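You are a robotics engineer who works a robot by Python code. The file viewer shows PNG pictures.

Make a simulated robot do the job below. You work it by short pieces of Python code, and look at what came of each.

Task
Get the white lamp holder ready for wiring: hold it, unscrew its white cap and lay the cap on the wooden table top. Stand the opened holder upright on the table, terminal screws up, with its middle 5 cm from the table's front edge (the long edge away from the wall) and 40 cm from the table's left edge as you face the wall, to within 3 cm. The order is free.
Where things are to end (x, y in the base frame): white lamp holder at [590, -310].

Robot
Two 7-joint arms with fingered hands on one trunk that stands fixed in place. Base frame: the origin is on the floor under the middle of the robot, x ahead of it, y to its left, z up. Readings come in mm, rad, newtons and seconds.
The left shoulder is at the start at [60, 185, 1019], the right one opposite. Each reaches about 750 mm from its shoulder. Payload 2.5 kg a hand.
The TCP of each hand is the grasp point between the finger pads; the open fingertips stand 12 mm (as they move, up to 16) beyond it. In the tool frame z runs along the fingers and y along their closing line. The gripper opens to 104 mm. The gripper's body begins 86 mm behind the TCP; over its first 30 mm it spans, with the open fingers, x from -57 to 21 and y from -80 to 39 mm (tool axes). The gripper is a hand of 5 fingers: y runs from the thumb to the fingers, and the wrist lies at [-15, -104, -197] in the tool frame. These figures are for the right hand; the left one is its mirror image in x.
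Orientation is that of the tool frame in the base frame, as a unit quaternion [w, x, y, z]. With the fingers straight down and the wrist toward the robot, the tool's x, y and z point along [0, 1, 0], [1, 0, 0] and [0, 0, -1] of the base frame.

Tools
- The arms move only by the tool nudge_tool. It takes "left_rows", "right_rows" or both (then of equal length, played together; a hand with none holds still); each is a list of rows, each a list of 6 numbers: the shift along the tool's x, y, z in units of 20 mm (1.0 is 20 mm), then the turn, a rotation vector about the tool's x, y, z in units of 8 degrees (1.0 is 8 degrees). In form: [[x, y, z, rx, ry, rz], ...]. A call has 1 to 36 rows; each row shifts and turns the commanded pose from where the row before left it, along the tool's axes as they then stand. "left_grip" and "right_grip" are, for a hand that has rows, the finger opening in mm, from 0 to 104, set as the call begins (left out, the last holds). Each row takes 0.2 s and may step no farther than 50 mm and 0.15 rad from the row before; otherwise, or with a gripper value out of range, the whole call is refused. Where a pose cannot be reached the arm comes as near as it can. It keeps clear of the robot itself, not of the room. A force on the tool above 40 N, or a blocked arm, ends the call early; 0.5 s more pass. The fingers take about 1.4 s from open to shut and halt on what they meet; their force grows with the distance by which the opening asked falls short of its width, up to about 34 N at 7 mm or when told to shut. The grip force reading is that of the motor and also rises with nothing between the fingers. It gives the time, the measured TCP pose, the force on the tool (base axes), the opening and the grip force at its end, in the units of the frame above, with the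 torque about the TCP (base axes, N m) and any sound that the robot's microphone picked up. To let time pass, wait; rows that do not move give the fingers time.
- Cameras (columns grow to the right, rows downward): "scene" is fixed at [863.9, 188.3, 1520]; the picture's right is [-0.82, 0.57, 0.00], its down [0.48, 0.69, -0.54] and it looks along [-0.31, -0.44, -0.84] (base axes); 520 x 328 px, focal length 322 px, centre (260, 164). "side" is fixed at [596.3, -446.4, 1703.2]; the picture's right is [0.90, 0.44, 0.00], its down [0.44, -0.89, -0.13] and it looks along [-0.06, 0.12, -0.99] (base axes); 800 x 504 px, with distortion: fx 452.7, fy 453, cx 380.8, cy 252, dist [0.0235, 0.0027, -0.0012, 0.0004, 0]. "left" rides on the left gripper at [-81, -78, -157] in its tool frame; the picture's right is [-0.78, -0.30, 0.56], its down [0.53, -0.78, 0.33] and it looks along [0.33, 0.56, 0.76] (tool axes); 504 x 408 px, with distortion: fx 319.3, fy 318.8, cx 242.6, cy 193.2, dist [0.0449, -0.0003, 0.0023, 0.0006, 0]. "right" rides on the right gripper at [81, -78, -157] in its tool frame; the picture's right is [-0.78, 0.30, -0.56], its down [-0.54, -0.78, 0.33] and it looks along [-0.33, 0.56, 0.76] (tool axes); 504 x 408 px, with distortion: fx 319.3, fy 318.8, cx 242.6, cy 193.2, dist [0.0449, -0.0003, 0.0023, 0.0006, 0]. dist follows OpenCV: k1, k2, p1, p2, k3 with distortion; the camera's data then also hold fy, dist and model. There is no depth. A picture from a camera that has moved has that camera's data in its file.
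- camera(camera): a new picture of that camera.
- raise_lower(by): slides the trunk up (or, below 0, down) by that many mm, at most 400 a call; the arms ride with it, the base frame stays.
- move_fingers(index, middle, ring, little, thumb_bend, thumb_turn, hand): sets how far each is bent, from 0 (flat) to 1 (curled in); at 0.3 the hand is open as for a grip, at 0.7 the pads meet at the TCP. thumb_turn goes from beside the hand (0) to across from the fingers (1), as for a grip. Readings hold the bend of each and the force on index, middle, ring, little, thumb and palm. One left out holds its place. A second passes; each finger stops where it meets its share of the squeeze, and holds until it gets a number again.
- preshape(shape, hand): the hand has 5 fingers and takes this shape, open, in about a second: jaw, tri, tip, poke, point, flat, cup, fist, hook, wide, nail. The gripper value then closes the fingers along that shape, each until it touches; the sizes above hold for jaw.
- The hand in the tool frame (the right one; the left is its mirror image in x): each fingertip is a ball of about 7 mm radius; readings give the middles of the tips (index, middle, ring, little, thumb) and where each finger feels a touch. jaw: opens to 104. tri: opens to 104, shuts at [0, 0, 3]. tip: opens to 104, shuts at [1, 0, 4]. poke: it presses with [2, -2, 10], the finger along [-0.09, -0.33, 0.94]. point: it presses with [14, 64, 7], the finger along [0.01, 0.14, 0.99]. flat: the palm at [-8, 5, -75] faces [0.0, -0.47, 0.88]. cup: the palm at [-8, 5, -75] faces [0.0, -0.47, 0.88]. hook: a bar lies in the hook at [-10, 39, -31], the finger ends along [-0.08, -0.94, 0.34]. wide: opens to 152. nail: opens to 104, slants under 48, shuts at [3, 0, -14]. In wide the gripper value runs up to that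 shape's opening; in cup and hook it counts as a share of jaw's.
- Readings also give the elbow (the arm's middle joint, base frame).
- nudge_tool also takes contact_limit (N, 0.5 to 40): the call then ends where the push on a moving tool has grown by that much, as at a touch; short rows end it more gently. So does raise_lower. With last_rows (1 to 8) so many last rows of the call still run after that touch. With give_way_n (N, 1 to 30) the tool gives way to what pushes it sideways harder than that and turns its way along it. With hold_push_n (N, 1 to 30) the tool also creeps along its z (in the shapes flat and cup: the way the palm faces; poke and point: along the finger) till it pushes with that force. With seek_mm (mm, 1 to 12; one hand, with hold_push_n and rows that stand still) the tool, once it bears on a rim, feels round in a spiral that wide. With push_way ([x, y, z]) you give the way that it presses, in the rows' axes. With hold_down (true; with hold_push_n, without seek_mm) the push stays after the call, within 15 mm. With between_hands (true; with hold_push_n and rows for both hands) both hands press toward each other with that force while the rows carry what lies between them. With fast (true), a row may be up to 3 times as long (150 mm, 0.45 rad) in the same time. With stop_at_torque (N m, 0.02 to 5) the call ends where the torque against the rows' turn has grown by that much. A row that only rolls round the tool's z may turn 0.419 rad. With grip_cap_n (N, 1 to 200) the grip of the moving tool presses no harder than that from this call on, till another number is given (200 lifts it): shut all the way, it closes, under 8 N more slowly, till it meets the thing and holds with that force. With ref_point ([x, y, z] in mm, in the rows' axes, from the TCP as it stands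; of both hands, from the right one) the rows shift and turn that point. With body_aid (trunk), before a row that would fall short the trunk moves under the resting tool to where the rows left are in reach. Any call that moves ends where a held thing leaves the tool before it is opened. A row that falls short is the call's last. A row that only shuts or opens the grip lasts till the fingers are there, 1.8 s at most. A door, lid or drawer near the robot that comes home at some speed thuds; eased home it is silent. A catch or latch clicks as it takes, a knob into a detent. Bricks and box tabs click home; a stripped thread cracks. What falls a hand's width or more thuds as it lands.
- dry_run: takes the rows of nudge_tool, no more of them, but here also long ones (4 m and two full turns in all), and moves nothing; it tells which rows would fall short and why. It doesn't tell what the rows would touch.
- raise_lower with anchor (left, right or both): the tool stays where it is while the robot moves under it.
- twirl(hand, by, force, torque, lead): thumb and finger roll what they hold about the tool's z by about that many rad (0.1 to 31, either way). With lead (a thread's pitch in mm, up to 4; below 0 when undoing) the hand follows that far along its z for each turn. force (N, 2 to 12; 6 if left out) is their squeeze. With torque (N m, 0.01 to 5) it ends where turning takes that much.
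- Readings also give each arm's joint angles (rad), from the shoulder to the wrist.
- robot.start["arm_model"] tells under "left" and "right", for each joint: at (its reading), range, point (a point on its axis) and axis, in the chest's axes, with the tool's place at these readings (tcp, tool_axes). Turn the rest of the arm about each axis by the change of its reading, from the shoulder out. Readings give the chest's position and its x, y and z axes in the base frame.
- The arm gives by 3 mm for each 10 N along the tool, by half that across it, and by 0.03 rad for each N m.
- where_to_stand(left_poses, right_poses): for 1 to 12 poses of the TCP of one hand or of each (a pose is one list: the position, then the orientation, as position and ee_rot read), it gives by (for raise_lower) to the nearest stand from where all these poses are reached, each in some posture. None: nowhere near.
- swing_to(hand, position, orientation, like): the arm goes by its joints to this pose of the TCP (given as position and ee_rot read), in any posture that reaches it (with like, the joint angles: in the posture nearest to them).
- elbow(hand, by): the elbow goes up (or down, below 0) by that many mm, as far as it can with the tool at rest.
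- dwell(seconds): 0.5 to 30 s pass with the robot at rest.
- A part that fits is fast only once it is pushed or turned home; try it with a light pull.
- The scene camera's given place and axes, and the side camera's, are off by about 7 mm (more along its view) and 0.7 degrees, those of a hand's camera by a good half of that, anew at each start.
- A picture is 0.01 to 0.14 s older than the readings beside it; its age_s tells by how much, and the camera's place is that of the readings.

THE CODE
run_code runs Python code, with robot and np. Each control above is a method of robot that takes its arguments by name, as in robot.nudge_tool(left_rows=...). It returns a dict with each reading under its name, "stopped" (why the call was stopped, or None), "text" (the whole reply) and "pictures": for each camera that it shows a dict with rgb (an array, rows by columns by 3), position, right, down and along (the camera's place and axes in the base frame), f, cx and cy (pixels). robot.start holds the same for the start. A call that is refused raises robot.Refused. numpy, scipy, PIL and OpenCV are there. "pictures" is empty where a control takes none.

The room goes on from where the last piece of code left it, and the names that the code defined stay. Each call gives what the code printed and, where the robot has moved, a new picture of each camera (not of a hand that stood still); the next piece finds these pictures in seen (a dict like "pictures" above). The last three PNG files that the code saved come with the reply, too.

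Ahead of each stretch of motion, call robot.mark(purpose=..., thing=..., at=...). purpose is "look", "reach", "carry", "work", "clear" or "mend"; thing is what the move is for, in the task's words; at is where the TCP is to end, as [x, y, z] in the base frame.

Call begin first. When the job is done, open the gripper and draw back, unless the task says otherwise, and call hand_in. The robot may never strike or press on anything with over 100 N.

Request:
begin()

```text
The code runs in /workdir/runs/start0.
clock: 0.0
left_position: [437.0, -66.4, 805.8]
left_ee_rot: [-0.002, 0.706, 0.708, 0.0]
left_contact_force: [-0.4, -0.9, -0.3]
left_wrist_torque: [0.01, 0.01, 0.03]
left_opening: 103.7
left_gripper_force: 0.0
left_shape: jaw
left_bend: [0.3, 0.3, 0.3, 0.3, 0.3, 0.97]
left_finger forces: [0.0, 0.0, 0.0, 0.0, 0.0, 0.0]
left_fingertips: [[-6.7, 57.6, 3.2], [10.9, 58.8, 3.5], [28.0, 60.0, 1.0], [43.3, 56.8, -19.5], [0.3, -59.2, 1.6]]
left_joint angles: [0.777, -0.145, -0.836, 1.796, 0.0, -1.99, 0.846]
left_elbow: [255.8, 129.4, 839.9]
right_position: [278.1, -402.8, 814.6]
right_ee_rot: [-0.002, 0.707, 0.707, 0.001]
right_contact_force: [0.3, 0.6, 0.0]
right_wrist_torque: [0.01, 0.02, 0.01]
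right_opening: 103.6
right_gripper_force: 0.1
right_shape: jaw
right_bend: [0.3, 0.3, 0.3, 0.3, 0.3, 0.97]
right_finger forces: [0.1, 0.0, 0.0, 0.1, 0.0, 0.0]
right_fingertips: [[6.0, 58.1, 2.8], [-10.9, 59.0, 4.2], [-28.1, 59.1, -0.7], [-42.2, 56.6, -18.9], [0.3, -59.3, 2.2]]
right_joint angles: [-0.775, 0.824, 1.196, 2.283, 1.318, -1.438, 0.0]
right_elbow: [-51.9, -397.6, 893.2]
trunk travel left (down, up): [-574.0, 276.0]
chest position: [2.6, -2.3, 1019.2]
chest axes: [[1.0, 0.0002, -0.0022], [-0.0002, 1.0, 0.0024], [0.0022, -0.0024, 1.0]]
at 0 s; pictures: scene, right, left, side
```

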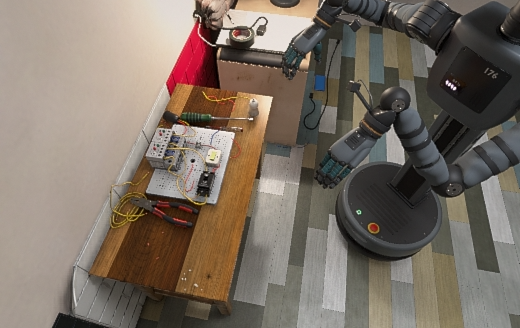

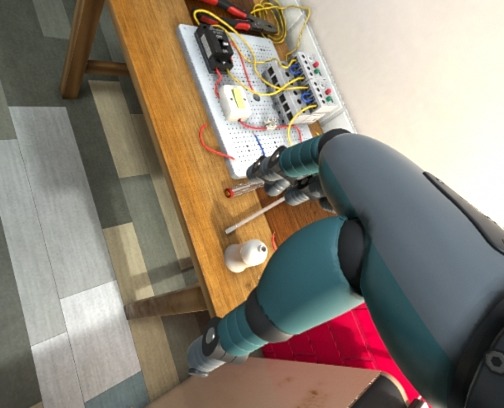

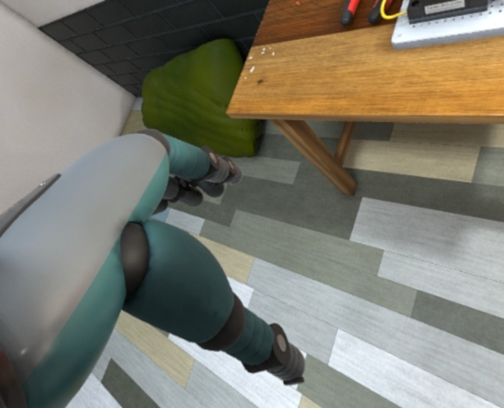

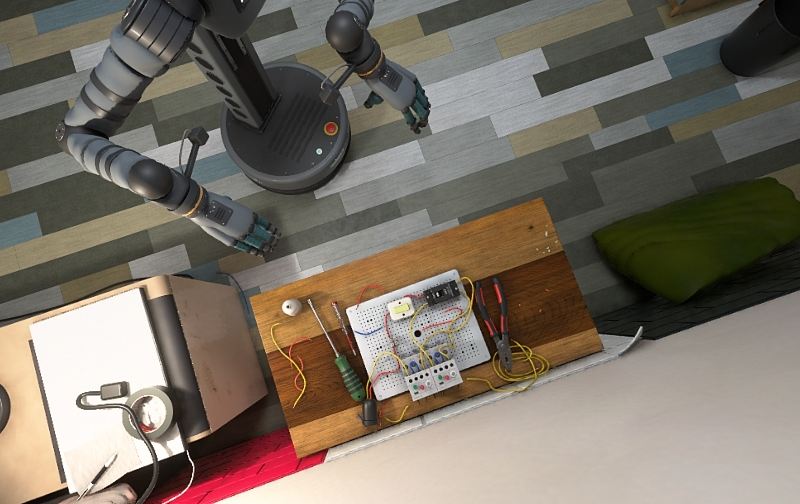

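```python
import numpy as np, cv2, json
from PIL import Image
S=robot.start
print(S.keys())
for k,p in S['pictures'].items():
    print(k,{a:(b if a!='rgb' else b.shape) for a,b in p.items()})
print(S['arm_model'])
def crop(p,box,scale,name):
    im=Image.fromarray(p['rgb']).crop(box)
    im=im.resize((im.width*scale,im.height*scale),Image.LANCZOS); im.save(name)
crop(S['pictures']['side'],(230,180,630,470),3,'a.png')
crop(S['pictures']['scene'],(80,60,300,320),4,'b.png')
crop(S['pictures']['right'],(180,160,330,330),6,'c.png')
```

```text
dict_keys(['stopped', 'text', 'clock', 'left_position', 'left_ee_rot', 'left_contact_force', 'left_wrist_torque', 'left_opening', 'left_gripper_force', 'left_shape', 'left_bend', 'left_finger forces', 'left_fingertips', 'left_joint angles', 'left_elbow', 'right_position', 'right_ee_rot', 'right_contact_force', 'right_wrist_torque', 'right_opening', 'right_gripper_force', 'right_shape', 'right_bend', 'right_finger forces', 'right_fingertips', 'right_joint angles', 'right_elbow', 'trunk travel left (down, up)', 'chest position', 'chest axes', 'pictures', 'arm_model'])
scene {'position': array([ 863.9,  188.3, 1520. ]), 'right': array([-0.8209,  0.5711,  0.    ]), 'down': array([ 0.4812,  0.6915, -0.5388]), 'along': array([-0.3077, -0.4422, -0.8425]), 'f': 321.5, 'cx': 260.0, 'cy': 164.0, 'age_s': 0.032, 'rgb': (328, 520, 3)}
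right {'position': array([ 197.8, -321.5,  973.6]), 'right': array([ 0.2966, -0.7765,  0.556 ]), 'down': array([-0.7773, -0.5345, -0.332 ]), 'along': array([ 0.5549, -0.3337, -0.7621]), 'f': 319.3, 'cx': 242.6, 'cy': 193.2, 'fy': 318.8, 'dist': array([ 0.0449, -0.0003,  0.0023,  0.0006,  0.    ]), 'model': 'radial', 'age_s': 0.048, 'rgb': (408, 504, 3)}
left {'position': array([ 360.7, -148. ,  962.5]), 'right': array([-0.2965, -0.7764, -0.5561]), 'down': array([-0.7779,  0.5342, -0.331 ]), 'along': array([ 0.5541,  0.3344, -0.7623]), 'f': 319.3, 'cx': 242.6, 'cy': 193.2, 'fy': 318.8, 'dist': array([ 0.0449, -0.0003,  0.0023,  0.0006,  0.    ]), 'model': 'radial', 'age_s': 0.054, 'rgb': (408, 504, 3)}
side {'position': array([ 596.3, -446.4, 1703.2]), 'right': array([0.8984, 0.4391, 0.    ]), 'down': array([ 0.4351, -0.8903, -0.1344]), 'along': array([-0.059 ,  0.1208, -0.9909]), 'f': 452.7, 'cx': 380.8, 'cy': 252.0, 'fy': 453.0, 'dist': array([ 0.0235,  0.0027, -0.0012,  0.0004,  0.    ]), 'model': 'radial', 'age_s': 0.025, 'rgb': (504, 800, 3)}
{'left': {'at': [0.77615, -0.14556, -0.83601, 1.79577, -0.00035, -1.98933, 0.84648], 'range': [[-1.15192, 2.96706], [-0.40143, 2.56563], [-2.56563, 2.56563], [0.03491, 2.51327], [-2.86234, 2.86234], [-2.00713, 2.00713], [-3.00197, 3.00197]], 'point': [[57.8, 127.2, -0.2], [57.8, 187.4, -0.4], [114.1, 175.5, -57.4], [253.4, 133.1, -179.5], [288.0, 71.4, -134.3], [329.1, -46.8, -14.3], [362.3, -47.0, -58.1]], 'axis': [[0.0, -1.0, 0.0024], [0.7121, 0.0017, 0.7021], [-0.6946, 0.1467, 0.7042], [-0.5966, -0.6644, -0.4501], [-0.2367, 0.6817, -0.6923], [-0.5964, -0.6645, -0.4503], [-0.6045, 0.0028, 0.7966]], 'slides': [False, False, False, False, False, False, False], 'tcp': [434.2, -62.5, -211.1], 'tool_axes': [[-0.0004, 1.0, -0.0037],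 [1.0, 0.0004, 0.0034], [0.0034, -0.0037, -1.0]]}, 'right': {'at': [-0.77528, 0.82397, 1.19468, 2.28254, 1.31737, -1.43763, 0.0], 'range': [[-1.15192, 2.96706], [-0.40143, 2.56563], [-2.56563, 2.56563], [0.03491, 2.51327], [-2.86234, 2.86234], [-2.00713, 2.00713], [-3.00197, 3.00197]], 'point': [[57.8, -122.4, 0.4], [57.8, -182.6, 0.5], [19.4, -242.1, -38.7], [-55.5, -393.7, -125.6], [17.9, -412.9, -89.7], [168.8, -412.5, -4.1], [202.0, -412.7, -47.9]], 'axis': [[0.0, -1.0, 0.0024], [-0.7158, 0.0017, 0.6983], [-0.4744, -0.735, -0.4845], [-0.4775, -0.2475, 0.843], [0.8699, 0.0021, 0.4933], [0.0002, -1.0, 0.0038], [0.6045, -0.0029, -0.7966]], 'slides': [False, False, False, False, False, False, False], 'tcp': [273.9, -398.3, -201.1], 'tool_axes': [[-0.0002, 1.0, -0.0038], [1.0, 0.0002, 0.0033], [0.0033, -0.0038, -1.0]]}}
at 0 s; pictures: a.png, b.png, c.png
```

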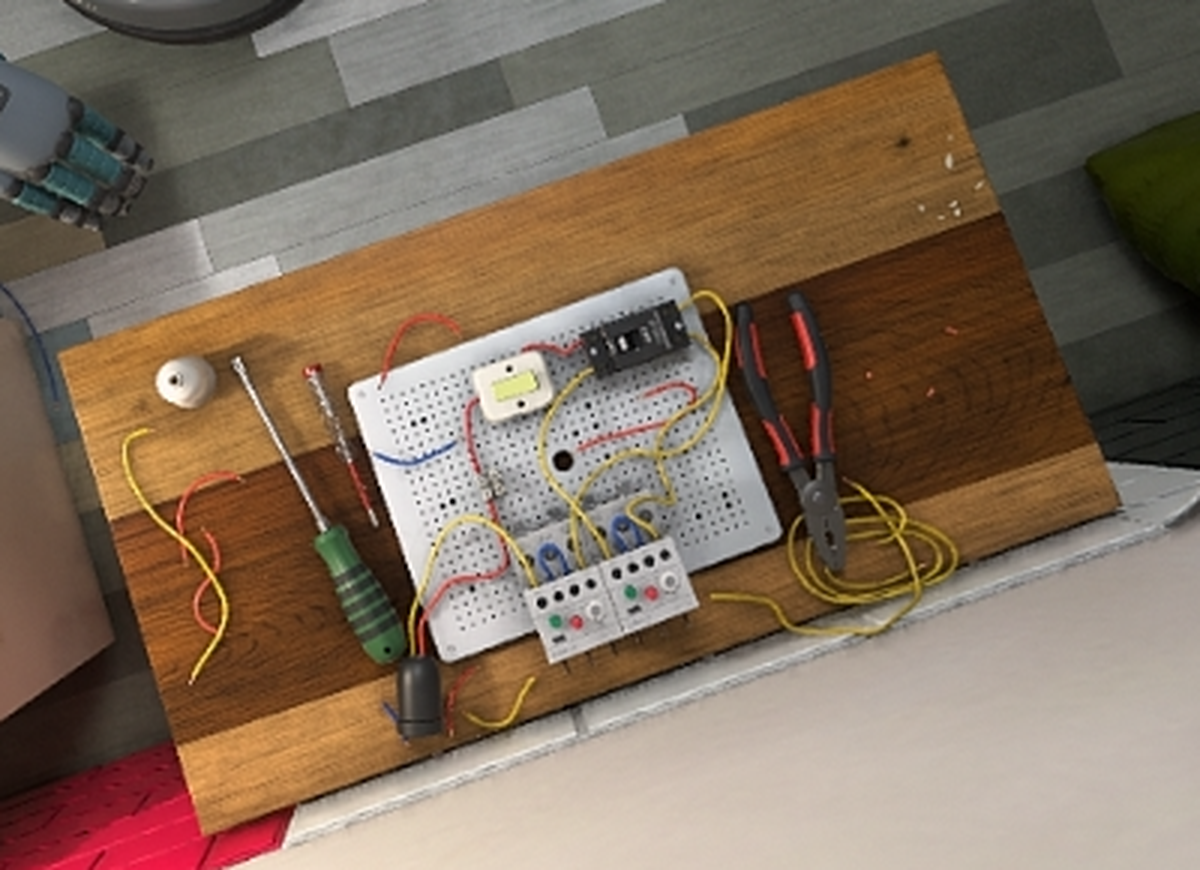

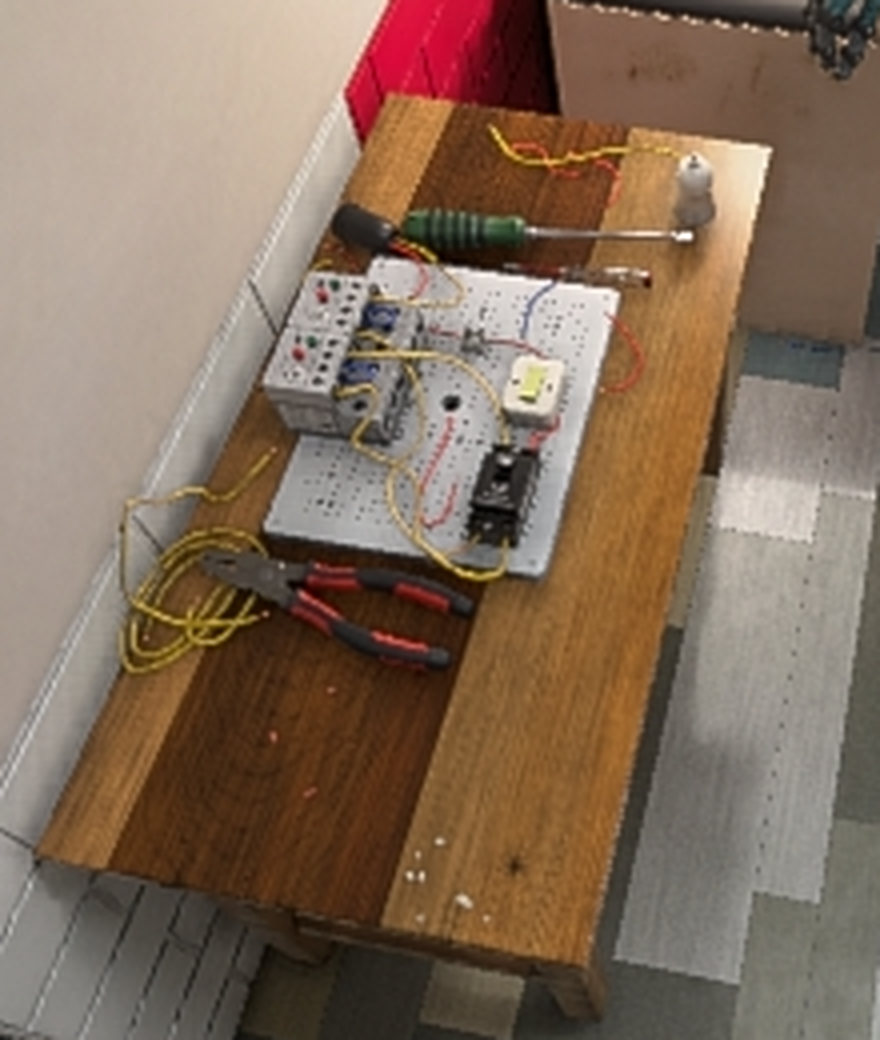

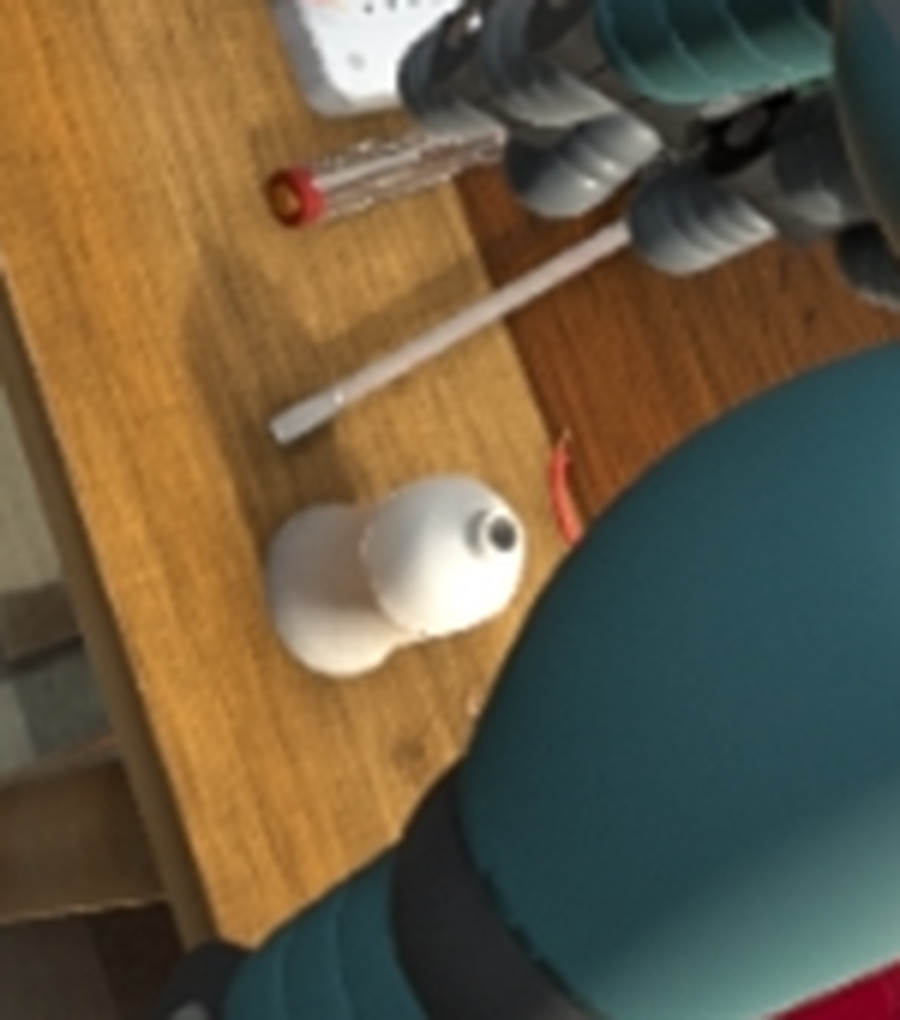

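```python
from scipy.spatial.transform import Rotation as Rot
np.set_printoptions(precision=3,suppress=True,linewidth=160)
def Kd(p):
    K=np.array([[p['f'],0,p['cx']],[0,p.get('fy',p['f']),p['cy']],[0,0,1.]])
    return K,np.array(p.get('dist',np.zeros(5)),float)
def ray(p,u,v):
    K,d=Kd(p)
    x,y=cv2.undistortPoints(np.array([[[u,v]]],float),K,d)[0,0]
    r=x*np.array(p['right'])+y*np.array(p['down'])+np.array(p['along'])
    return np.array(p['position'],float),r/np.linalg.norm(r)
def proj(p,X):
    X=np.atleast_2d(np.array(X,float))-p['position']
    C=np.stack([X@p['right'],X@p['down'],X@p['along']],1)
    K,d=Kd(p)
    return cv2.projectPoints(C,np.zeros(3),np.zeros(3),K,d)[0][:,0]
def onz(p,u,v,z):
    o,r=ray(p,u,v); return o+r*(z-o[2])/r[2]
def tri(obs):
    A=np.zeros((3,3));b=np.zeros(3);R=[]
    for p,u,v in obs:
        o,r=ray(p,u,v);M=np.eye(3)-np.outer(r,r);A+=M;b+=M@o;R.append((M,o))
    X=np.linalg.solve(A,b)
    return X,[round(np.linalg.norm(M@(X-o)),1) for M,o in R]
P0=S['pictures']
sd=lambda u,v:(P0['side'],230+u/3-.5,180+v/3-.5)
sc=lambda u,v:(P0['scene'],80+u/4-.5,60+v/4-.5)
rt=lambda u,v:(P0['right'],180+u/6-.5,160+v/6-.5)
print('FR',tri([sd(58,354),sc(772,147)]))
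print('FL',tri([sd(936,51),sc(588,966),(P0['left'],227,113)]))
print('BL',tri([sd(1122,510),sc(38,853)]))
print('BR',tri([sd(203,836),sc(388,96)]))
print('holder top',tri([sd(175,380),sc(694,160),rt(502,535)]))
print('holder top',tri([sd(175,380),rt(502,535)]))
print('driver tip',tri([sd(236,359),sc(692,236),rt(277,432)]))
print('tester end',tri([sd(311,368),sc(648,279),rt(288,198)]))
crop(P0['side'],(270,285,320,330),20,'a.png')
crop(P0['scene'],(235,85,275,125),20,'b.png')
crop(P0['right'],(215,230,280,280),16,'c.png')
```

```text
FR (array([ 282.149, -556.46 ,  560.003]), [np.float64(0.9), np.float64(0.9)])
FL (array([843.585,   3.817, 551.752]), [np.float64(6.0), np.float64(5.5), np.float64(1.8)])
BL (array([1129.959, -286.102,  565.7  ]), [np.float64(5.6), np.float64(5.6)])
BR (array([ 570.32 , -841.48 ,  564.321]), [np.float64(3.6), np.float64(3.6)])
holder top (array([ 392.745, -530.137,  628.415]), [np.float64(3.0), np.float64(2.8), np.float64(1.9)])
holder top (array([ 391.216, -528.646,  629.857]), [np.float64(1.9), np.float64(1.9)])
driver tip (array([ 418.355, -496.828,  566.461]), [np.float64(2.6), np.float64(3.7), np.float64(1.9)])
tester end (array([ 480.238, -476.009,  566.332]), [np.float64(3.9), np.float64(5.5), np.float64(2.0)])
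at 0 s; pictures: a.png, b.png, c.png
```

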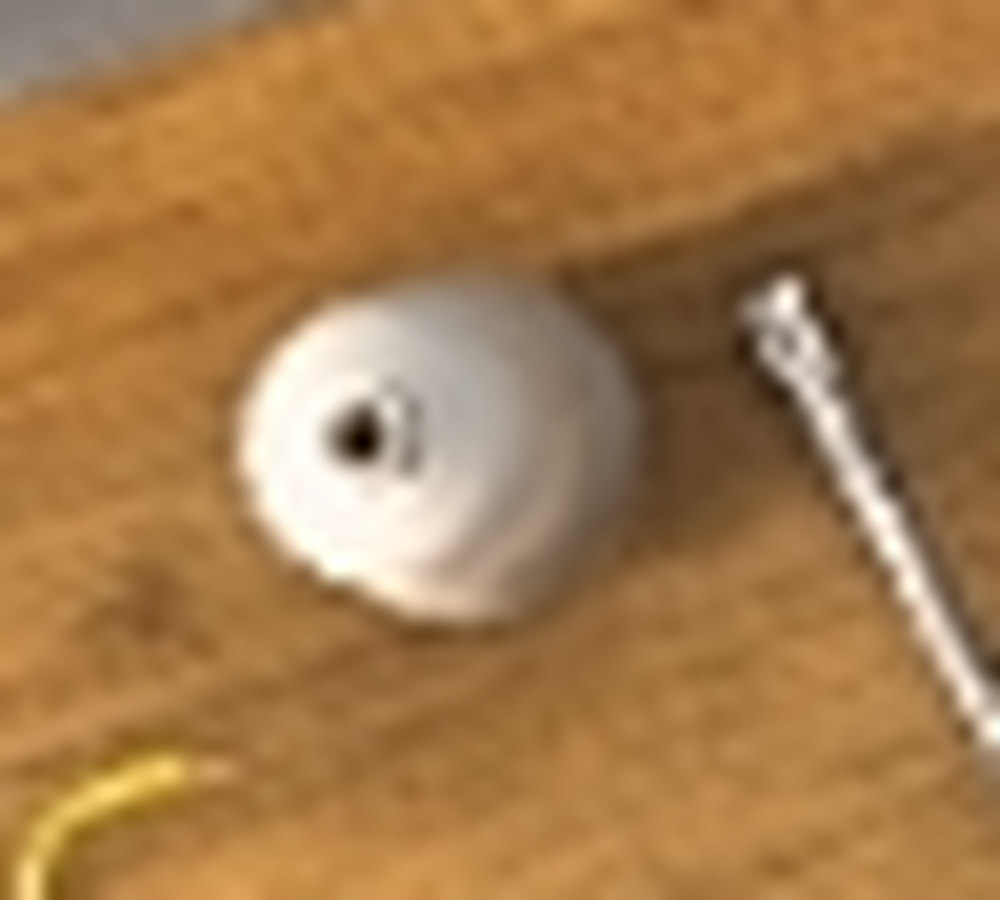

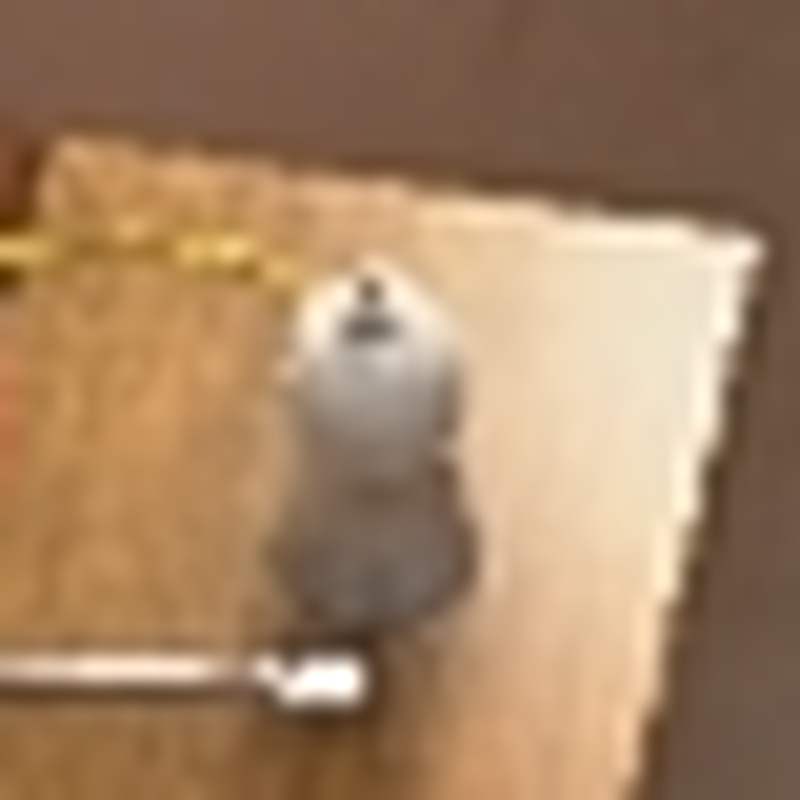

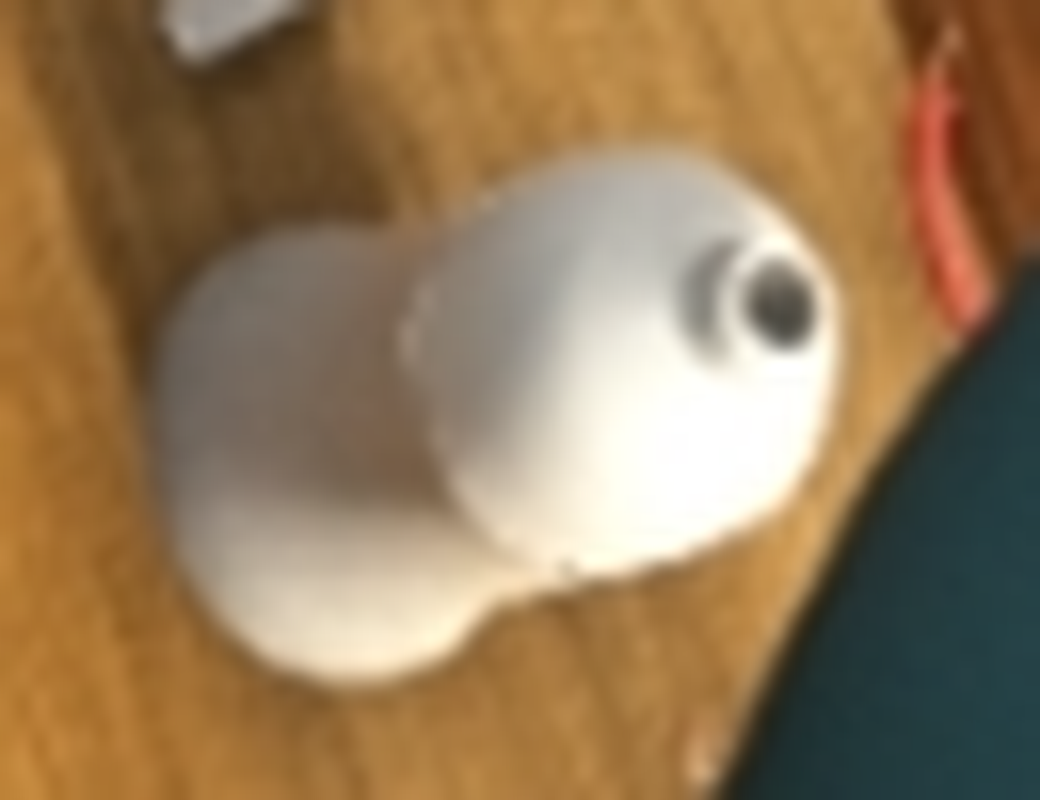

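```python
from PIL import ImageDraw
from scipy.optimize import least_squares
pr=P0['right']
c16=lambda u,v:(215+u/16-.5,230+v/16-.5)
top_px=c16(780,303)
def overlay(p,box,scale,circles,name,pts=()):
    im=Image.fromarray(p['rgb']).crop(box); im=im.resize((im.width*scale,im.height*scale),Image.BICUBIC)
    d=ImageDraw.Draw(im)
    t=np.linspace(0,2*np.pi,60)
    for c,r,col in circles:
        X=np.array(c)+r*np.stack([np.cos(t),np.sin(t),0*t],1)
        q=(proj(p,X)+.5-np.array(box[:2]))*scale
        d.line([tuple(a) for a in q],fill=col,width=1)
    for X,col in pts:
        q=(proj(p,X)[0]+.5-np.array(box[:2]))*scale
        d.ellipse([q[0]-3,q[1]-3,q[0]+3,q[1]+3],outline=col)
    im.save(name)
def fitcirc(p,pts,z):
    X=np.array([onz(p,*q,z) for q in pts])[:,:2]
    f=lambda a:np.linalg.norm(X-a[:2],axis=1)-a[2]
    r=least_squares(f,[*X.mean(0),15]); return r.x,np.abs(r.fun).max()
base=[c16(*q) for q in [(300,222),(220,258),(170,330),(152,420),(172,530),(230,630),(300,678),(360,686),(430,668)]]
rim=[c16(*q) for q in [(470,220),(420,280),(400,345),(420,430),(460,505),(520,560),(575,578)]]
for z in (555,560,565): print('base',z,fitcirc(pr,base,z))
for z in (590,595,600,605,610): print('rim',z,fitcirc(pr,rim,z))
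for z in (625,630,635,640): print('top',z,onz(pr,*top_px,z))
```

```text
base 555 (array([ 393.391, -533.809,   22.42 ]), np.float64(0.43608477715197225))
base 560 (array([ 391.055, -531.273,   22.152]), np.float64(0.4308759290650741))
base 565 (array([ 388.719, -528.737,   21.884]), np.float64(0.42566708083831983))
rim 590 (array([ 393.964, -534.906,   17.562]), np.float64(0.6709591385465288))
rim 595 (array([ 391.408, -532.124,   17.333]), np.float64(0.6622135819653145))
rim 600 (array([ 388.851, -529.343,   17.104]), np.float64(0.6534680249780962))
rim 605 (array([ 386.294, -526.561,   16.875]), np.float64(0.6447224681016266))
rim 610 (array([ 383.737, -523.779,   16.646]), np.float64(0.6359769109986679))
top 625 [ 393.424 -533.316  625.   ]
top 630 [ 390.618 -530.278  630.   ]
top 635 [ 387.812 -527.24   635.   ]
top 640 [ 385.006 -524.202  640.   ]
at 0 s; pictures: none, as the robot has not moved
```

```python
H0=np.array([391.0,-531.2,560.])
prof=[(0,22,'red'),(10,19,'red'),(20,16,'red'),(28,16,'red'),(36,17.3,'blue'),(44,17,'blue'),(52,16,'green'),(58,13,'green'),(63,6,'green'),(69,4.5,'red')]
overlay(pr,(215,230,280,280),16,[(H0+[0,0,h],r,c) for h,r,c in prof],'a.png')
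crop(P0['side'],(130,110,300,270),6,'b.png')
crop(P0['scene'],(270,0,430,200),5,'c.png')
```

```text
at 0 s; pictures: a.png, b.png, c.png
```

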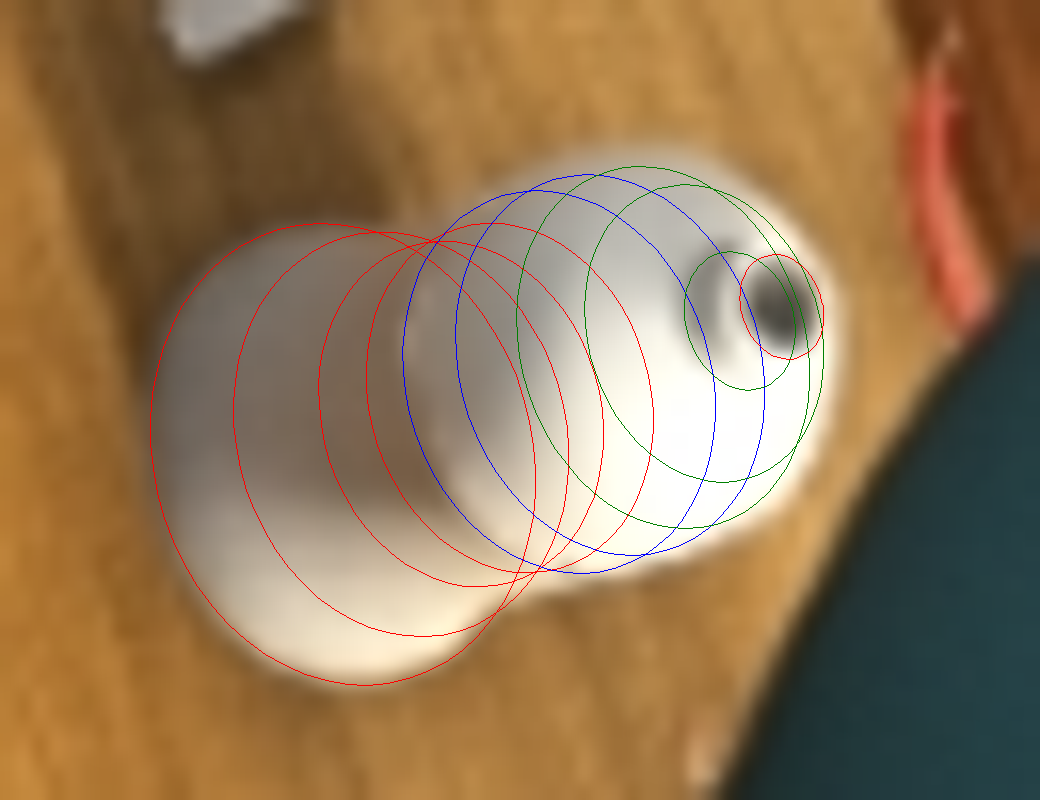

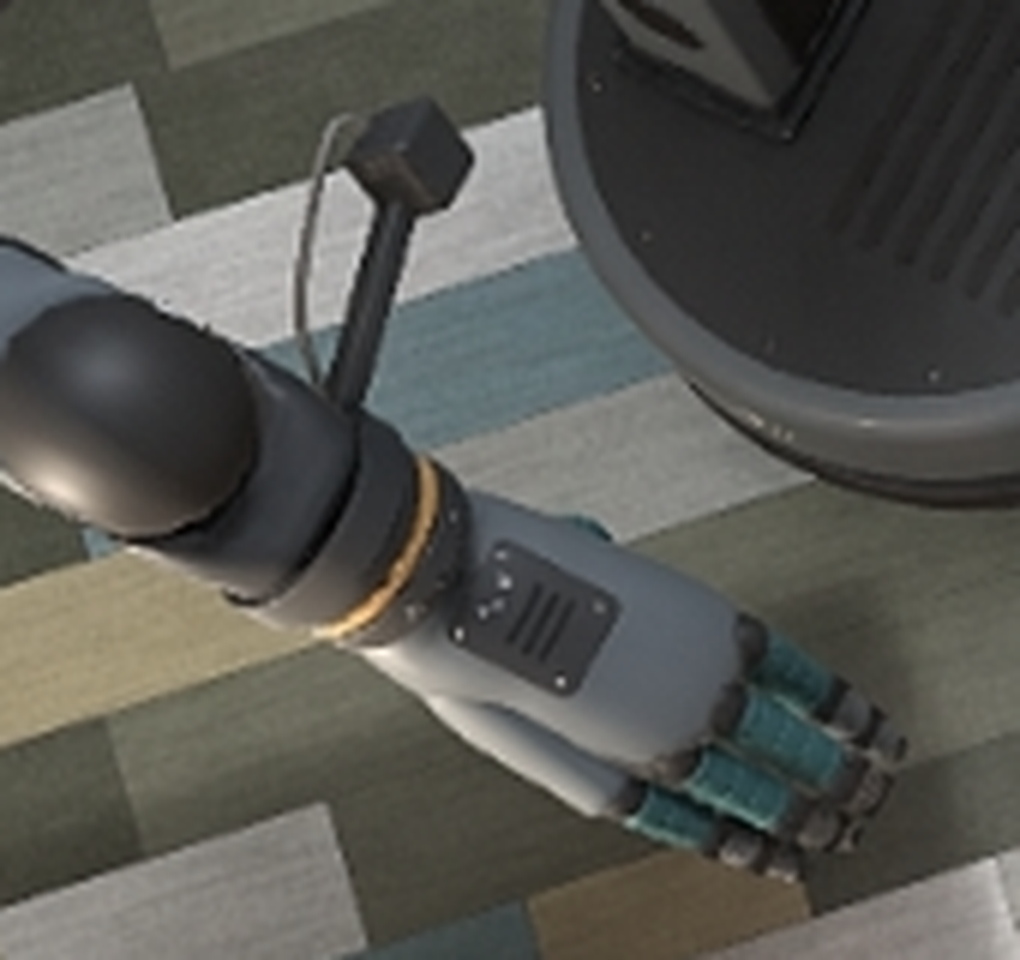

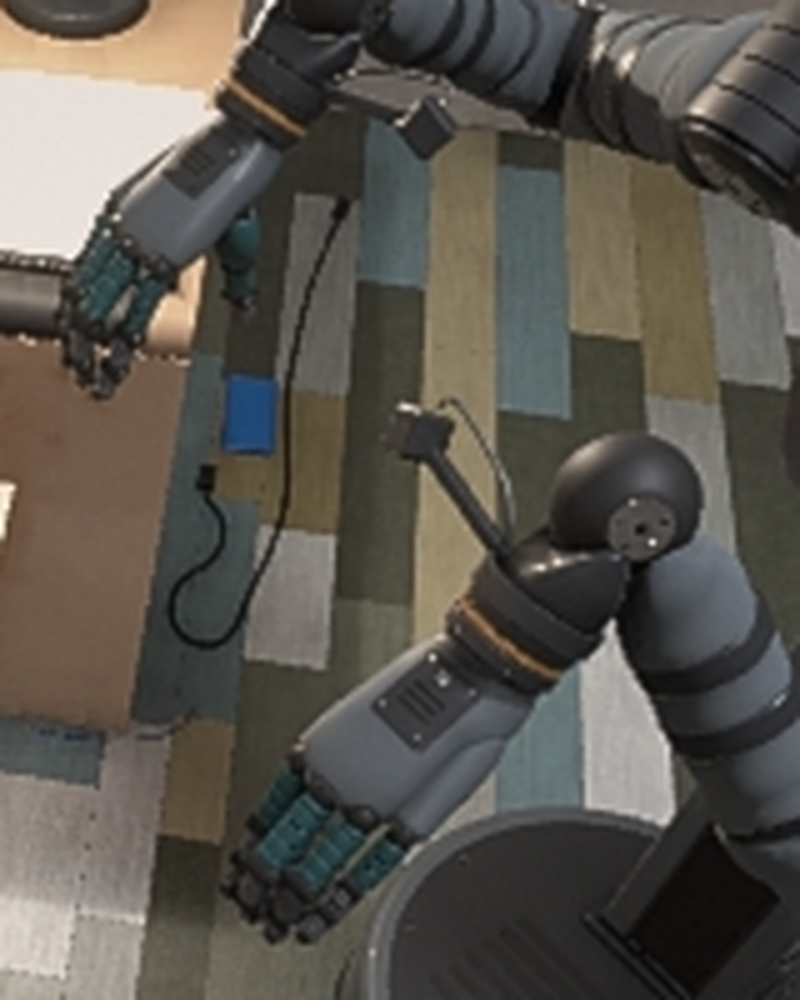

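```python
AM=S['arm_model']
def fk(side,q,chest=np.array([2.6,-2.3,1019.2])):
    m=AM[side]; R=np.eye(3); t=np.zeros(3); pts=[]
    for i in range(7):
        p=np.array(m['point'][i]); a=np.array(m['axis'][i]); a=a/np.linalg.norm(a)
        pts.append(R@p+t)
        Ri=Rot.from_rotvec(a*(q[i]-m['at'][i])).as_matrix()
        t=t+R@(p-Ri@p); R=R@Ri
    C=np.array(S['chest axes']).T
    return chest+C@(R@np.array(m['tcp'])+t), C@R@np.array(m['tool_axes']).T, [chest+C@p for p in pts]
def ik(side,P,Rm,q0,w=0.02,margin=0.08):
    rg=np.array(AM[side]['range']); q0=np.clip(q0,rg[:,0]+margin+1e-3,rg[:,1]-margin-1e-3)
    def f(q):
        p,R,_=fk(side,q)
        return np.r_[(p-P)/100,Rot.from_matrix(R@Rm.T).as_rotvec()*2,w*(q-q0)]
    r=least_squares(f,q0,bounds=(rg[:,0]+margin,rg[:,1]-margin),max_nfev=40)
    return r.x,np.linalg.norm(r.fun[:3])*100,np.linalg.norm(r.fun[3:6])/2
def Rq(q): return Rot.from_quat([q[1],q[2],q[3],q[0]]).as_matrix()
def qR(R):
    x,y,z,w=Rot.from_matrix(R).as_quat(); return [w,x,y,z]
D0=np.array([[0,1,0],[1,0,0],[0,0,-1.]]).T
def Rz(d): return Rot.from_euler('z',d,degrees=True).as_matrix()
def Rx(d): return Rot.from_euler('x',d,degrees=True).as_matrix()
def Ry(d): return Rot.from_euler('y',d,degrees=True).as_matrix()
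qr0=np.array(S['right_joint angles']); ql0=np.array(S['left_joint angles'])
print(fk('right',qr0)[0],fk('left',ql0)[0])
def rollrange(P,T):
    out=[]
    for sgn in (-1,1):
        q=qr0.copy(); last=None
        for _ in range(2): q,e,er=ik('right',P,T@D0,q)
        for k in range(0,220,15):
            q,e,er=ik('right',P,T@Rz(sgn*k)@D0,q)
            if e>2 or er>0.02: break
            last=(sgn*k,q.round(2))
        out.append(last)
    return out
for P in ([400,-200,780],[420,-230,740],[380,-150,800]):
    for nm,T in (('0',np.eye(3)),('x30',Rx(30)),('x30y-20',Ry(-20)@Rx(30))):
        print(P,nm,rollrange(np.array(P,float),T))
# cabinet
print('cab',tri([(P0['side'],169,275),(P0['scene'],307,72)]),tri([(P0['side'],210,433),(P0['scene'],218,60)]))
```

```text
[ 276.189 -400.076  816.958] [436.473 -63.911 807.19 ]
[400, -200, 780] 0 [(-45, array([-1.07,  2.44,  0.81,  2.25,  1.1 , -1.44,  2.36])), (120, array([-1.07,  2.43,  0.57,  1.47,  2.78, -1.19, -2.01]))]
[400, -200, 780] x30 [(-165, array([ 1.93,  0.6 , -2.49,  1.25,  2.62, -1.6 ,  2.92])), (180, array([ 1.38,  0.79, -1.47,  1.17,  2.15, -1.93, -2.84]))]
[400, -200, 780] x30y-20 [(-30, array([-0.11,  0.23,  0.31,  2.43,  0.52, -1.46,  0.68])), (195, array([ 0.94,  0.9 , -0.78,  1.71,  1.64, -1.93, -2.88]))]
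[420, -230, 740] 0 [(-45, array([-1.07,  2.49,  0.59,  2.14,  0.99, -1.23,  2.39])), (90, array([-1.01,  2.49,  0.18,  1.5 ,  0.13,  0.86,  1.06]))]
[420, -230, 740] x30 [(-180, array([ 1.69,  0.55, -2.49,  0.85,  2.74, -1.74,  2.92])), (165, array([ 1.35,  0.69, -1.63,  0.78,  2.27, -1.93, -2.92]))]
[420, -230, 740] x30y-20 [(-75, array([ 0.18,  0.  ,  0.26,  2.23, -0.02, -1.89,  1.09])), (180, array([ 0.84,  0.84, -0.68,  1.43,  1.6 , -1.93, -2.92]))]
[380, -150, 800] 0 [(-30, array([-1.07,  2.49,  0.94,  2.37,  1.09, -1.46,  2.27])), (120, array([-1.07,  2.4 ,  0.74,  1.64,  2.66, -1.13, -1.77]))]
[380, -150, 800] x30 [(-135, array([ 2.09,  0.61, -2.35,  1.67,  2.33, -1.41,  2.92])), (210, array([ 1.38,  0.76, -1.35,  1.55,  1.95, -1.93, -2.92]))]
[380, -150, 800] x30y-20 [None, None]
cab (array([  69.868, -594.719,  551.914]), [np.float64(1.1), np.float64(1.1)]) (array([ 349.386, -884.321,  552.475]), [np.float64(1.2), np.float64(1.2)])
at 0 s; pictures: none, as the robot has not moved
```

```python
from scipy.spatial.transform import Slerp
from scipy.interpolate import CubicSpline
def pose(r,h): return np.array(r[h+'_position'],float),Rq(r[h+'_ee_rot'])
def torows(start,poses):
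    p,R=start; rows=[]
    for p2,R2 in poses:
        rows.append(list(np.r_[R.T@(p2-p)/20,np.degrees(Rot.from_matrix(R.T@R2).as_rotvec())/8]))
        p,R=p2,R2
    return [[float(v) for v in r] for r in rows]
def lin(a,b,n):
    sl=Slerp([0,1],Rot.from_matrix([a[1],b[1]]))
    return [(a[0]+(b[0]-a[0])*t,sl(t).as_matrix()) for t in np.arange(1,n+1)/n]
CMD={h:pose(S,h) for h in ('left','right')}
HG=48
def test(M,T,psi0,psi1,psig=-45):
    g=(H0+[0,0,HG],Rz(psig)@D0); up=(g[0]+[0,0,80],g[1])
    ps=lin(CMD['right'],up,2)+[g,up]+lin(up,(np.array(M,float),T@Rz(psi0)@D0),4)
    n=len(ps)
    angs=np.arange(psi0+15,psi1+1,15)
    ps+=[(np.array(M,float),T@Rz(a)@D0) for a in angs]
    r=robot.dry_run(right_rows=torows(CMD['right'],ps))
    print(M,psi0,'first stroke row',n+1,'=',angs[0]); print(r['text']); return r
r=test([420,-200,760],Rx(30),-90,180)
print({k:v for k,v in r.items() if k!='text'})
```

```text
[420, -200, 760] -90 first stroke row 9 = -75
every row is in reach
right fingertips at the last pose, as now bent (base frame): [[361.0, -202.0, 754.0], [360.0, -187.0, 762.0], [360.0, -174.0, 774.0], [362.0, -171.0, 798.0], [478.0, -198.0, 758.0]]
{'stopped': None, 'every row is in reach': '', 'right fingertips at the last pose, as now bent (base frame)': [[361.0, -202.0, 754.0], [360.0, -187.0, 762.0], [360.0, -174.0, 774.0], [362.0, -171.0, 798.0], [478.0, -198.0, 758.0]], 'pictures': {}}
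at 0 s; pictures: scene, side
```

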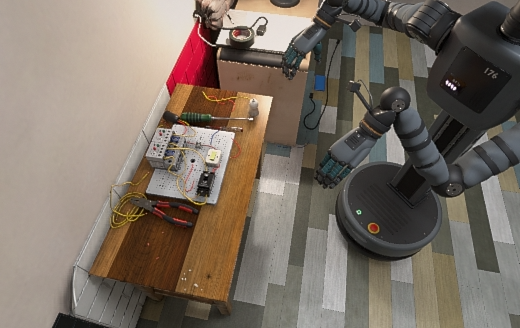

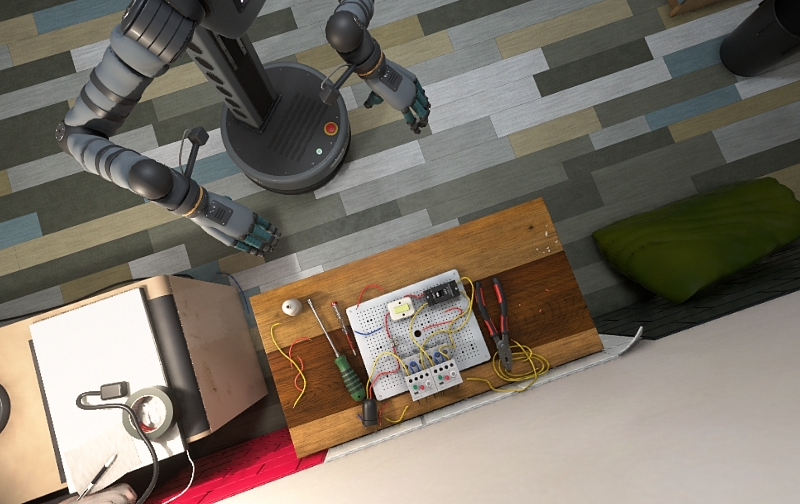

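```python
def leftpose(M,T,alpha=-90,up=15,dh=-29):
    # holder frame T (z = its axis); left hand comes along azimuth alpha, fingers pointing up by 'up'
    R=T@Rz(alpha+90)@Rx(-90-up)@D0
    return np.array(M,float)+T[:,2]*dh,R
def test2(M,T,psi0,psi1,psig=-45,alpha=-90,up=15,step=15):
    M=np.array(M,float)
    g=(H0+[0,0,HG],Rz(psig)@D0); upp=(g[0]+[0,0,80],g[1])
    ps=lin(CMD['right'],upp,1)+[g,upp]+lin(upp,(M,T@Rz(psi0)@D0),4)
    L=leftpose(M,T,alpha,up); Lpre=(L[0]-L[1][:,2]*70,L[1])
    pl=lin(CMD['left'],Lpre,len(ps))+[L]; ps.append(ps[-1])
    n=len(ps)
    angs=np.arange(psi0+step,psi1+1,step)
    ps+=[(M,T@Rz(a)@D0) for a in angs]; pl+=[L]*len(angs)
    r=robot.dry_run(right_rows=torows(CMD['right'],ps),left_rows=torows(CMD['left'],pl))
    print(M,psi0,psi1,'first stroke row',n+1,'=',angs[0]); print('   ',[l for l in r['text'].split('\n') if 'fingertips' not in l])
print(leftpose([420,-200,760],np.eye(3)))
for tilt in (0,15,30,45):
    print('tilt',tilt)
    test2([430,-190,770],Rx(tilt),-150,210)
    test2([430,-190,770],Rx(tilt),-90,210)
```

```text
(array([ 420., -200.,  731.]), array([[ 0.   ,  1.   ,  0.   ],
       [-0.259,  0.   , -0.966],
       [-0.966,  0.   ,  0.259]]))
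tilt 0
[ 430. -190.  770.] -150 210 first stroke row 9 = -135
    ['right hand would fall short: row 7, 8, 9 (row 7: joint 6, 7 at its end (1 is at the shoulder); short by 77.0 mm and 0.401 rad; another posture of the arm reaches the last pose; with body_aid the robot looks for a place from which the rows are in reach)']
[ 430. -190.  770.] -90 210 first stroke row 9 = -75
    ['every row is in reach']
tilt 15
[ 430. -190.  770.] -150 210 first stroke row 9 = -135
    ['right hand would fall short: row 7 (row 7: joint 7 at its end (1 is at the shoulder); short by 41.0 mm and 0.227 rad; another posture of the arm reaches the last pose; with body_aid the robot looks for a place from which the rows are in reach)']
[ 430. -190.  770.] -90 210 first stroke row 9 = -75
    ['every row is in reach']
tilt 30
[ 430. -190.  770.] -150 210 first stroke row 9 = -135
    ['right hand would fall short: row 31, 32 (row 31: joint 6, 7 at its end (1 is at the shoulder); short by 1.0 mm and 0.052 rad; another posture of the arm reaches the last pose; with body_aid the robot looks for a place from which the rows are in reach)']
[ 430. -190.  770.] -90 210 first stroke row 9 = -75
    ['right hand would fall short: row 27, 28 (row 27: joint 6, 7 at its end (1 is at the shoulder); short by 1.0 mm and 0.052 rad; another posture of the arm reaches the last pose; with body_aid the robot looks for a place from which the rows are in reach)']
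tilt 45
[ 430. -190.  770.] -150 210 first stroke row 9 = -135
    ['right hand would fall short: row 30, 31, 32 (row 30: joint 6, 7 at its end (1 is at the shoulder); short by 2.0 mm and 0.244 rad; another posture of the arm reaches the last pose; with body_aid the robot looks for a place from which the rows are in reach)']
[ 430. -190.  770.] -90 210 first stroke row 9 = -75
    ['right hand would fall short: row 26, 27, 28 (row 26: joint 6, 7 at its end (1 is at the shoulder); short by 1.0 mm and 0.262 rad; another posture of the arm reaches the last pose; with body_aid the robot looks for a place from which the rows are in reach)']
at 0 s; pictures: scene, side
```

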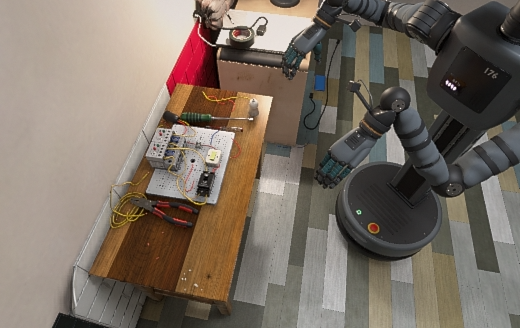

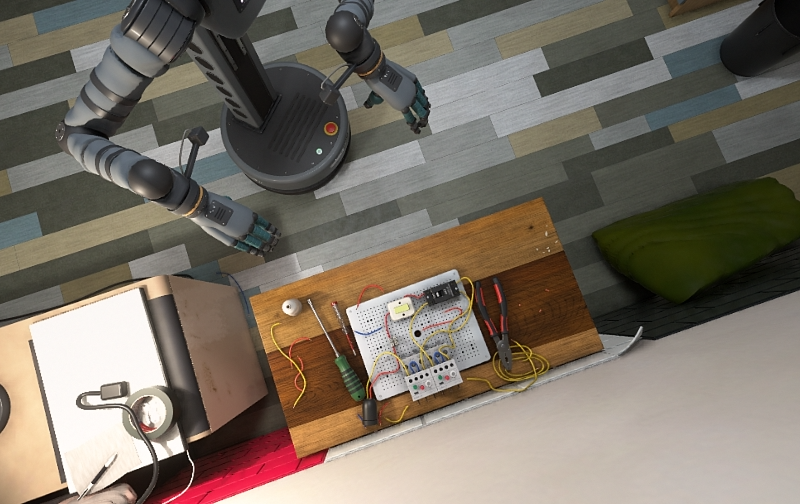

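```python
def ease(n):
    t=np.arange(1,n+1)/n
    return 0.5*(1-np.cos(np.pi*t))*0.75+0.25*t
def flow(keys,vmax=34.,wmax=0.125,n=None,nmin=3):
    """smooth path through key poses (first = start)"""
    P=np.array([k[0] for k in keys]); Rs=Rot.from_matrix([k[1] for k in keys])
    d=[max(np.linalg.norm(P[i+1]-P[i])/vmax,(Rs[i].inv()*Rs[i+1]).magnitude()/wmax,0.3) for i in range(len(keys)-1)]
    s=np.r_[0,np.cumsum(d)]; L=s[-1]; s=s/L
    from scipy.interpolate import PchipInterpolator
    f=PchipInterpolator(s,P) if len(keys)>2 else (lambda u:P[0]+(P[1]-P[0])*u)
    sl=Slerp(s,Rs)
    m=n or max(nmin,int(np.ceil(L*1.2)))
    while True:
        out=[(np.array(f(u)),sl(min(u,1.0)).as_matrix()) for u in ease(m)]
        rr=np.array(torows(keys[0],out))
        if n or (np.linalg.norm(rr[:,:3],axis=1).max()*20<48 and np.radians(np.linalg.norm(rr[:,3:],axis=1).max()*8)<0.147): return out
        m+=1
LOG=[]
def show(r,hands=('left','right')):
    print('t',r['clock'],'stopped:',r['stopped'])
    for h in hands:
        if h+'_position' not in r: continue
        p,R=pose(r,h)
        print(h,p,'err',(p-CMD[h][0]).round(1),round(np.degrees(Rot.from_matrix(R@CMD[h][1].T).magnitude()),2),'F',r[h+'_contact_force'],'T',r[h+'_wrist_torque'],'open',r[h+'_opening'],'grip',r[h+'_gripper_force'])
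        print('   ff',r[h+'_finger forces'],'tips',r[h+'_fingertips'],'q',r[h+'_joint angles'])
    for k in r:
        if 'sound' in k or 'touch' in k: print(k,r[k])
def go(right=None,left=None,**kw):
    global last
    a={}
    if right is not None: a['right_rows']=torows(CMD['right'],right)
    if left is not None: a['left_rows']=torows(CMD['left'],left)
    r=robot.nudge_tool(**a,**kw); LOG.append(r); last=r
    for h,ps in (('right',right),('left',left)):
        if ps is not None: CMD[h]=ps[-1] if not r['stopped'] and 'hold_push_n' not in kw else pose(r,h)
    return r
robot.mark(purpose='reach',thing='white lamp holder',at=[391,-531,610])
r=robot.preshape(shape='tri',hand='right'); print(r['text'])
Rg=Rz(-45)@D0
pre=(H0+[0,0,112],Rg)
r=go(right=flow([CMD['right'],(pre[0]+[-14,16,45],Rz(-38)@D0),pre]),right_grip=70)
print(r['text']); P1=r['pictures']; print(P1.keys())
```

```text
clock: 0.9
left_position: [437.0, -66.9, 805.4]
left_ee_rot: [-0.002, 0.706, 0.708, 0.0]
left_contact_force: [0.1, 0.5, 0.2]
left_wrist_torque: [0.03, 0.01, 0.01]
left_opening: 103.7
left_gripper_force: 0.0
left_shape: jaw
left_bend: [0.3, 0.3, 0.3, 0.3, 0.3, 0.97]
left_finger forces: [0.1, 0.1, 0.0, 0.0, 0.0, 0.0]
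left_fingertips: [[-6.7, 57.6, 3.2], [10.9, 58.8, 3.5], [28.0, 60.0, 1.0], [43.3, 56.8, -19.5], [0.3, -59.2, 1.6]]
left_joint angles: [0.777, -0.147, -0.836, 1.792, 0.0, -1.988, 0.846]
left_elbow: [255.8, 129.4, 839.9]
right_position: [278.1, -403.2, 815.0]
right_ee_rot: [-0.002, 0.707, 0.707, 0.001]
right_contact_force: [0.9, 0.0, -0.3]
right_wrist_torque: [0.01, -0.01, 0.02]
right_opening: 102.1
right_gripper_force: 0.0
right_shape: tri
right_bend: [0.31, 0.3, 0.93, 0.92, 0.3, 0.97]
right_finger forces: [0.0, 0.0, 0.1, 0.1, 0.0, 0.0]
right_fingertips: [[8.7, 59.1, 2.9], [-8.9, 58.9, 3.6], [-25.0, -6.8, -52.0], [-36.6, -8.5, -56.6], [0.3, -59.3, 2.2]]
right_joint angles: [-0.775, 0.826, 1.196, 2.281, 1.319, -1.44, 0.0]
right_elbow: [-53.2, -392.2, 893.3]
trunk travel left (down, up): [-574.0, 276.0]
chest position: [2.6, -2.3, 1019.2]
chest axes: [[1.0, 0.0, -0.0021], [0.0001, 1.0, 0.0024], [0.0021, -0.0024, 1.0]]
clock: 3.8
left_position: [437.1, -66.7, 805.3]
left_ee_rot: [-0.002, 0.706, 0.708, 0.0]
left_contact_force: [0.2, 0.2, 0.2]
left_wrist_torque: [0.01, 0.01, 0.0]
left_opening: 103.7
left_gripper_force: 0.2
left_shape: jaw
left_bend: [0.3, 0.3, 0.3, 0.3, 0.3, 0.97]
left_finger forces: [0.0, 0.0, 0.0, 0.0, 0.0, 0.1]
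left_fingertips: [[-6.7, 57.6, 3.2], [10.9, 58.8, 3.5], [28.0, 60.0, 1.0], [43.3, 56.8, -19.5], [0.3, -59.2, 1.6]]
left_joint angles: [0.775, -0.145, -0.838, 1.796, -0.002, -1.99, 0.846]
left_elbow: [255.8, 129.4, 839.9]
right_position: [389.8, -530.1, 674.3]
right_ee_rot: [0.001, 0.923, 0.385, -0.001]
right_contact_force: [-1.0, 0.1, 0.3]
right_wrist_torque: [-0.02, 0.01, 0.01]
right_opening: 70.9
right_gripper_force: 0.1
right_shape: tri
right_bend: [0.43, 0.43, 0.95, 0.96, 0.42, 0.99]
right_finger forces: [0.0, 0.1, 0.0, 0.0, 0.0, 0.0]
right_fingertips: [[9.5, 42.3, 3.6], [-8.3, 42.0, 3.7], [-25.2, -6.9, -55.3], [-35.8, -7.6, -62.1], [0.0, -43.3, 3.3]]
right_joint angles: [-0.251, 1.127, 0.168, 1.583, 0.648, -1.018, 0.883]
right_elbow: [49.4, -430.5, 903.3]
right joints allow a turn about the tool's z of: [1.92, -1.571]
trunk travel left (down, up): [-574.0, 276.0]
chest position: [2.9, -3.2, 1019.1]
chest axes: [[1.0, 0.0, -0.0028], [0.0, 1.0, 0.0027], [0.0028, -0.0027, 1.0]]
dict_keys([])
at 4 s; pictures: scene, right, side
```

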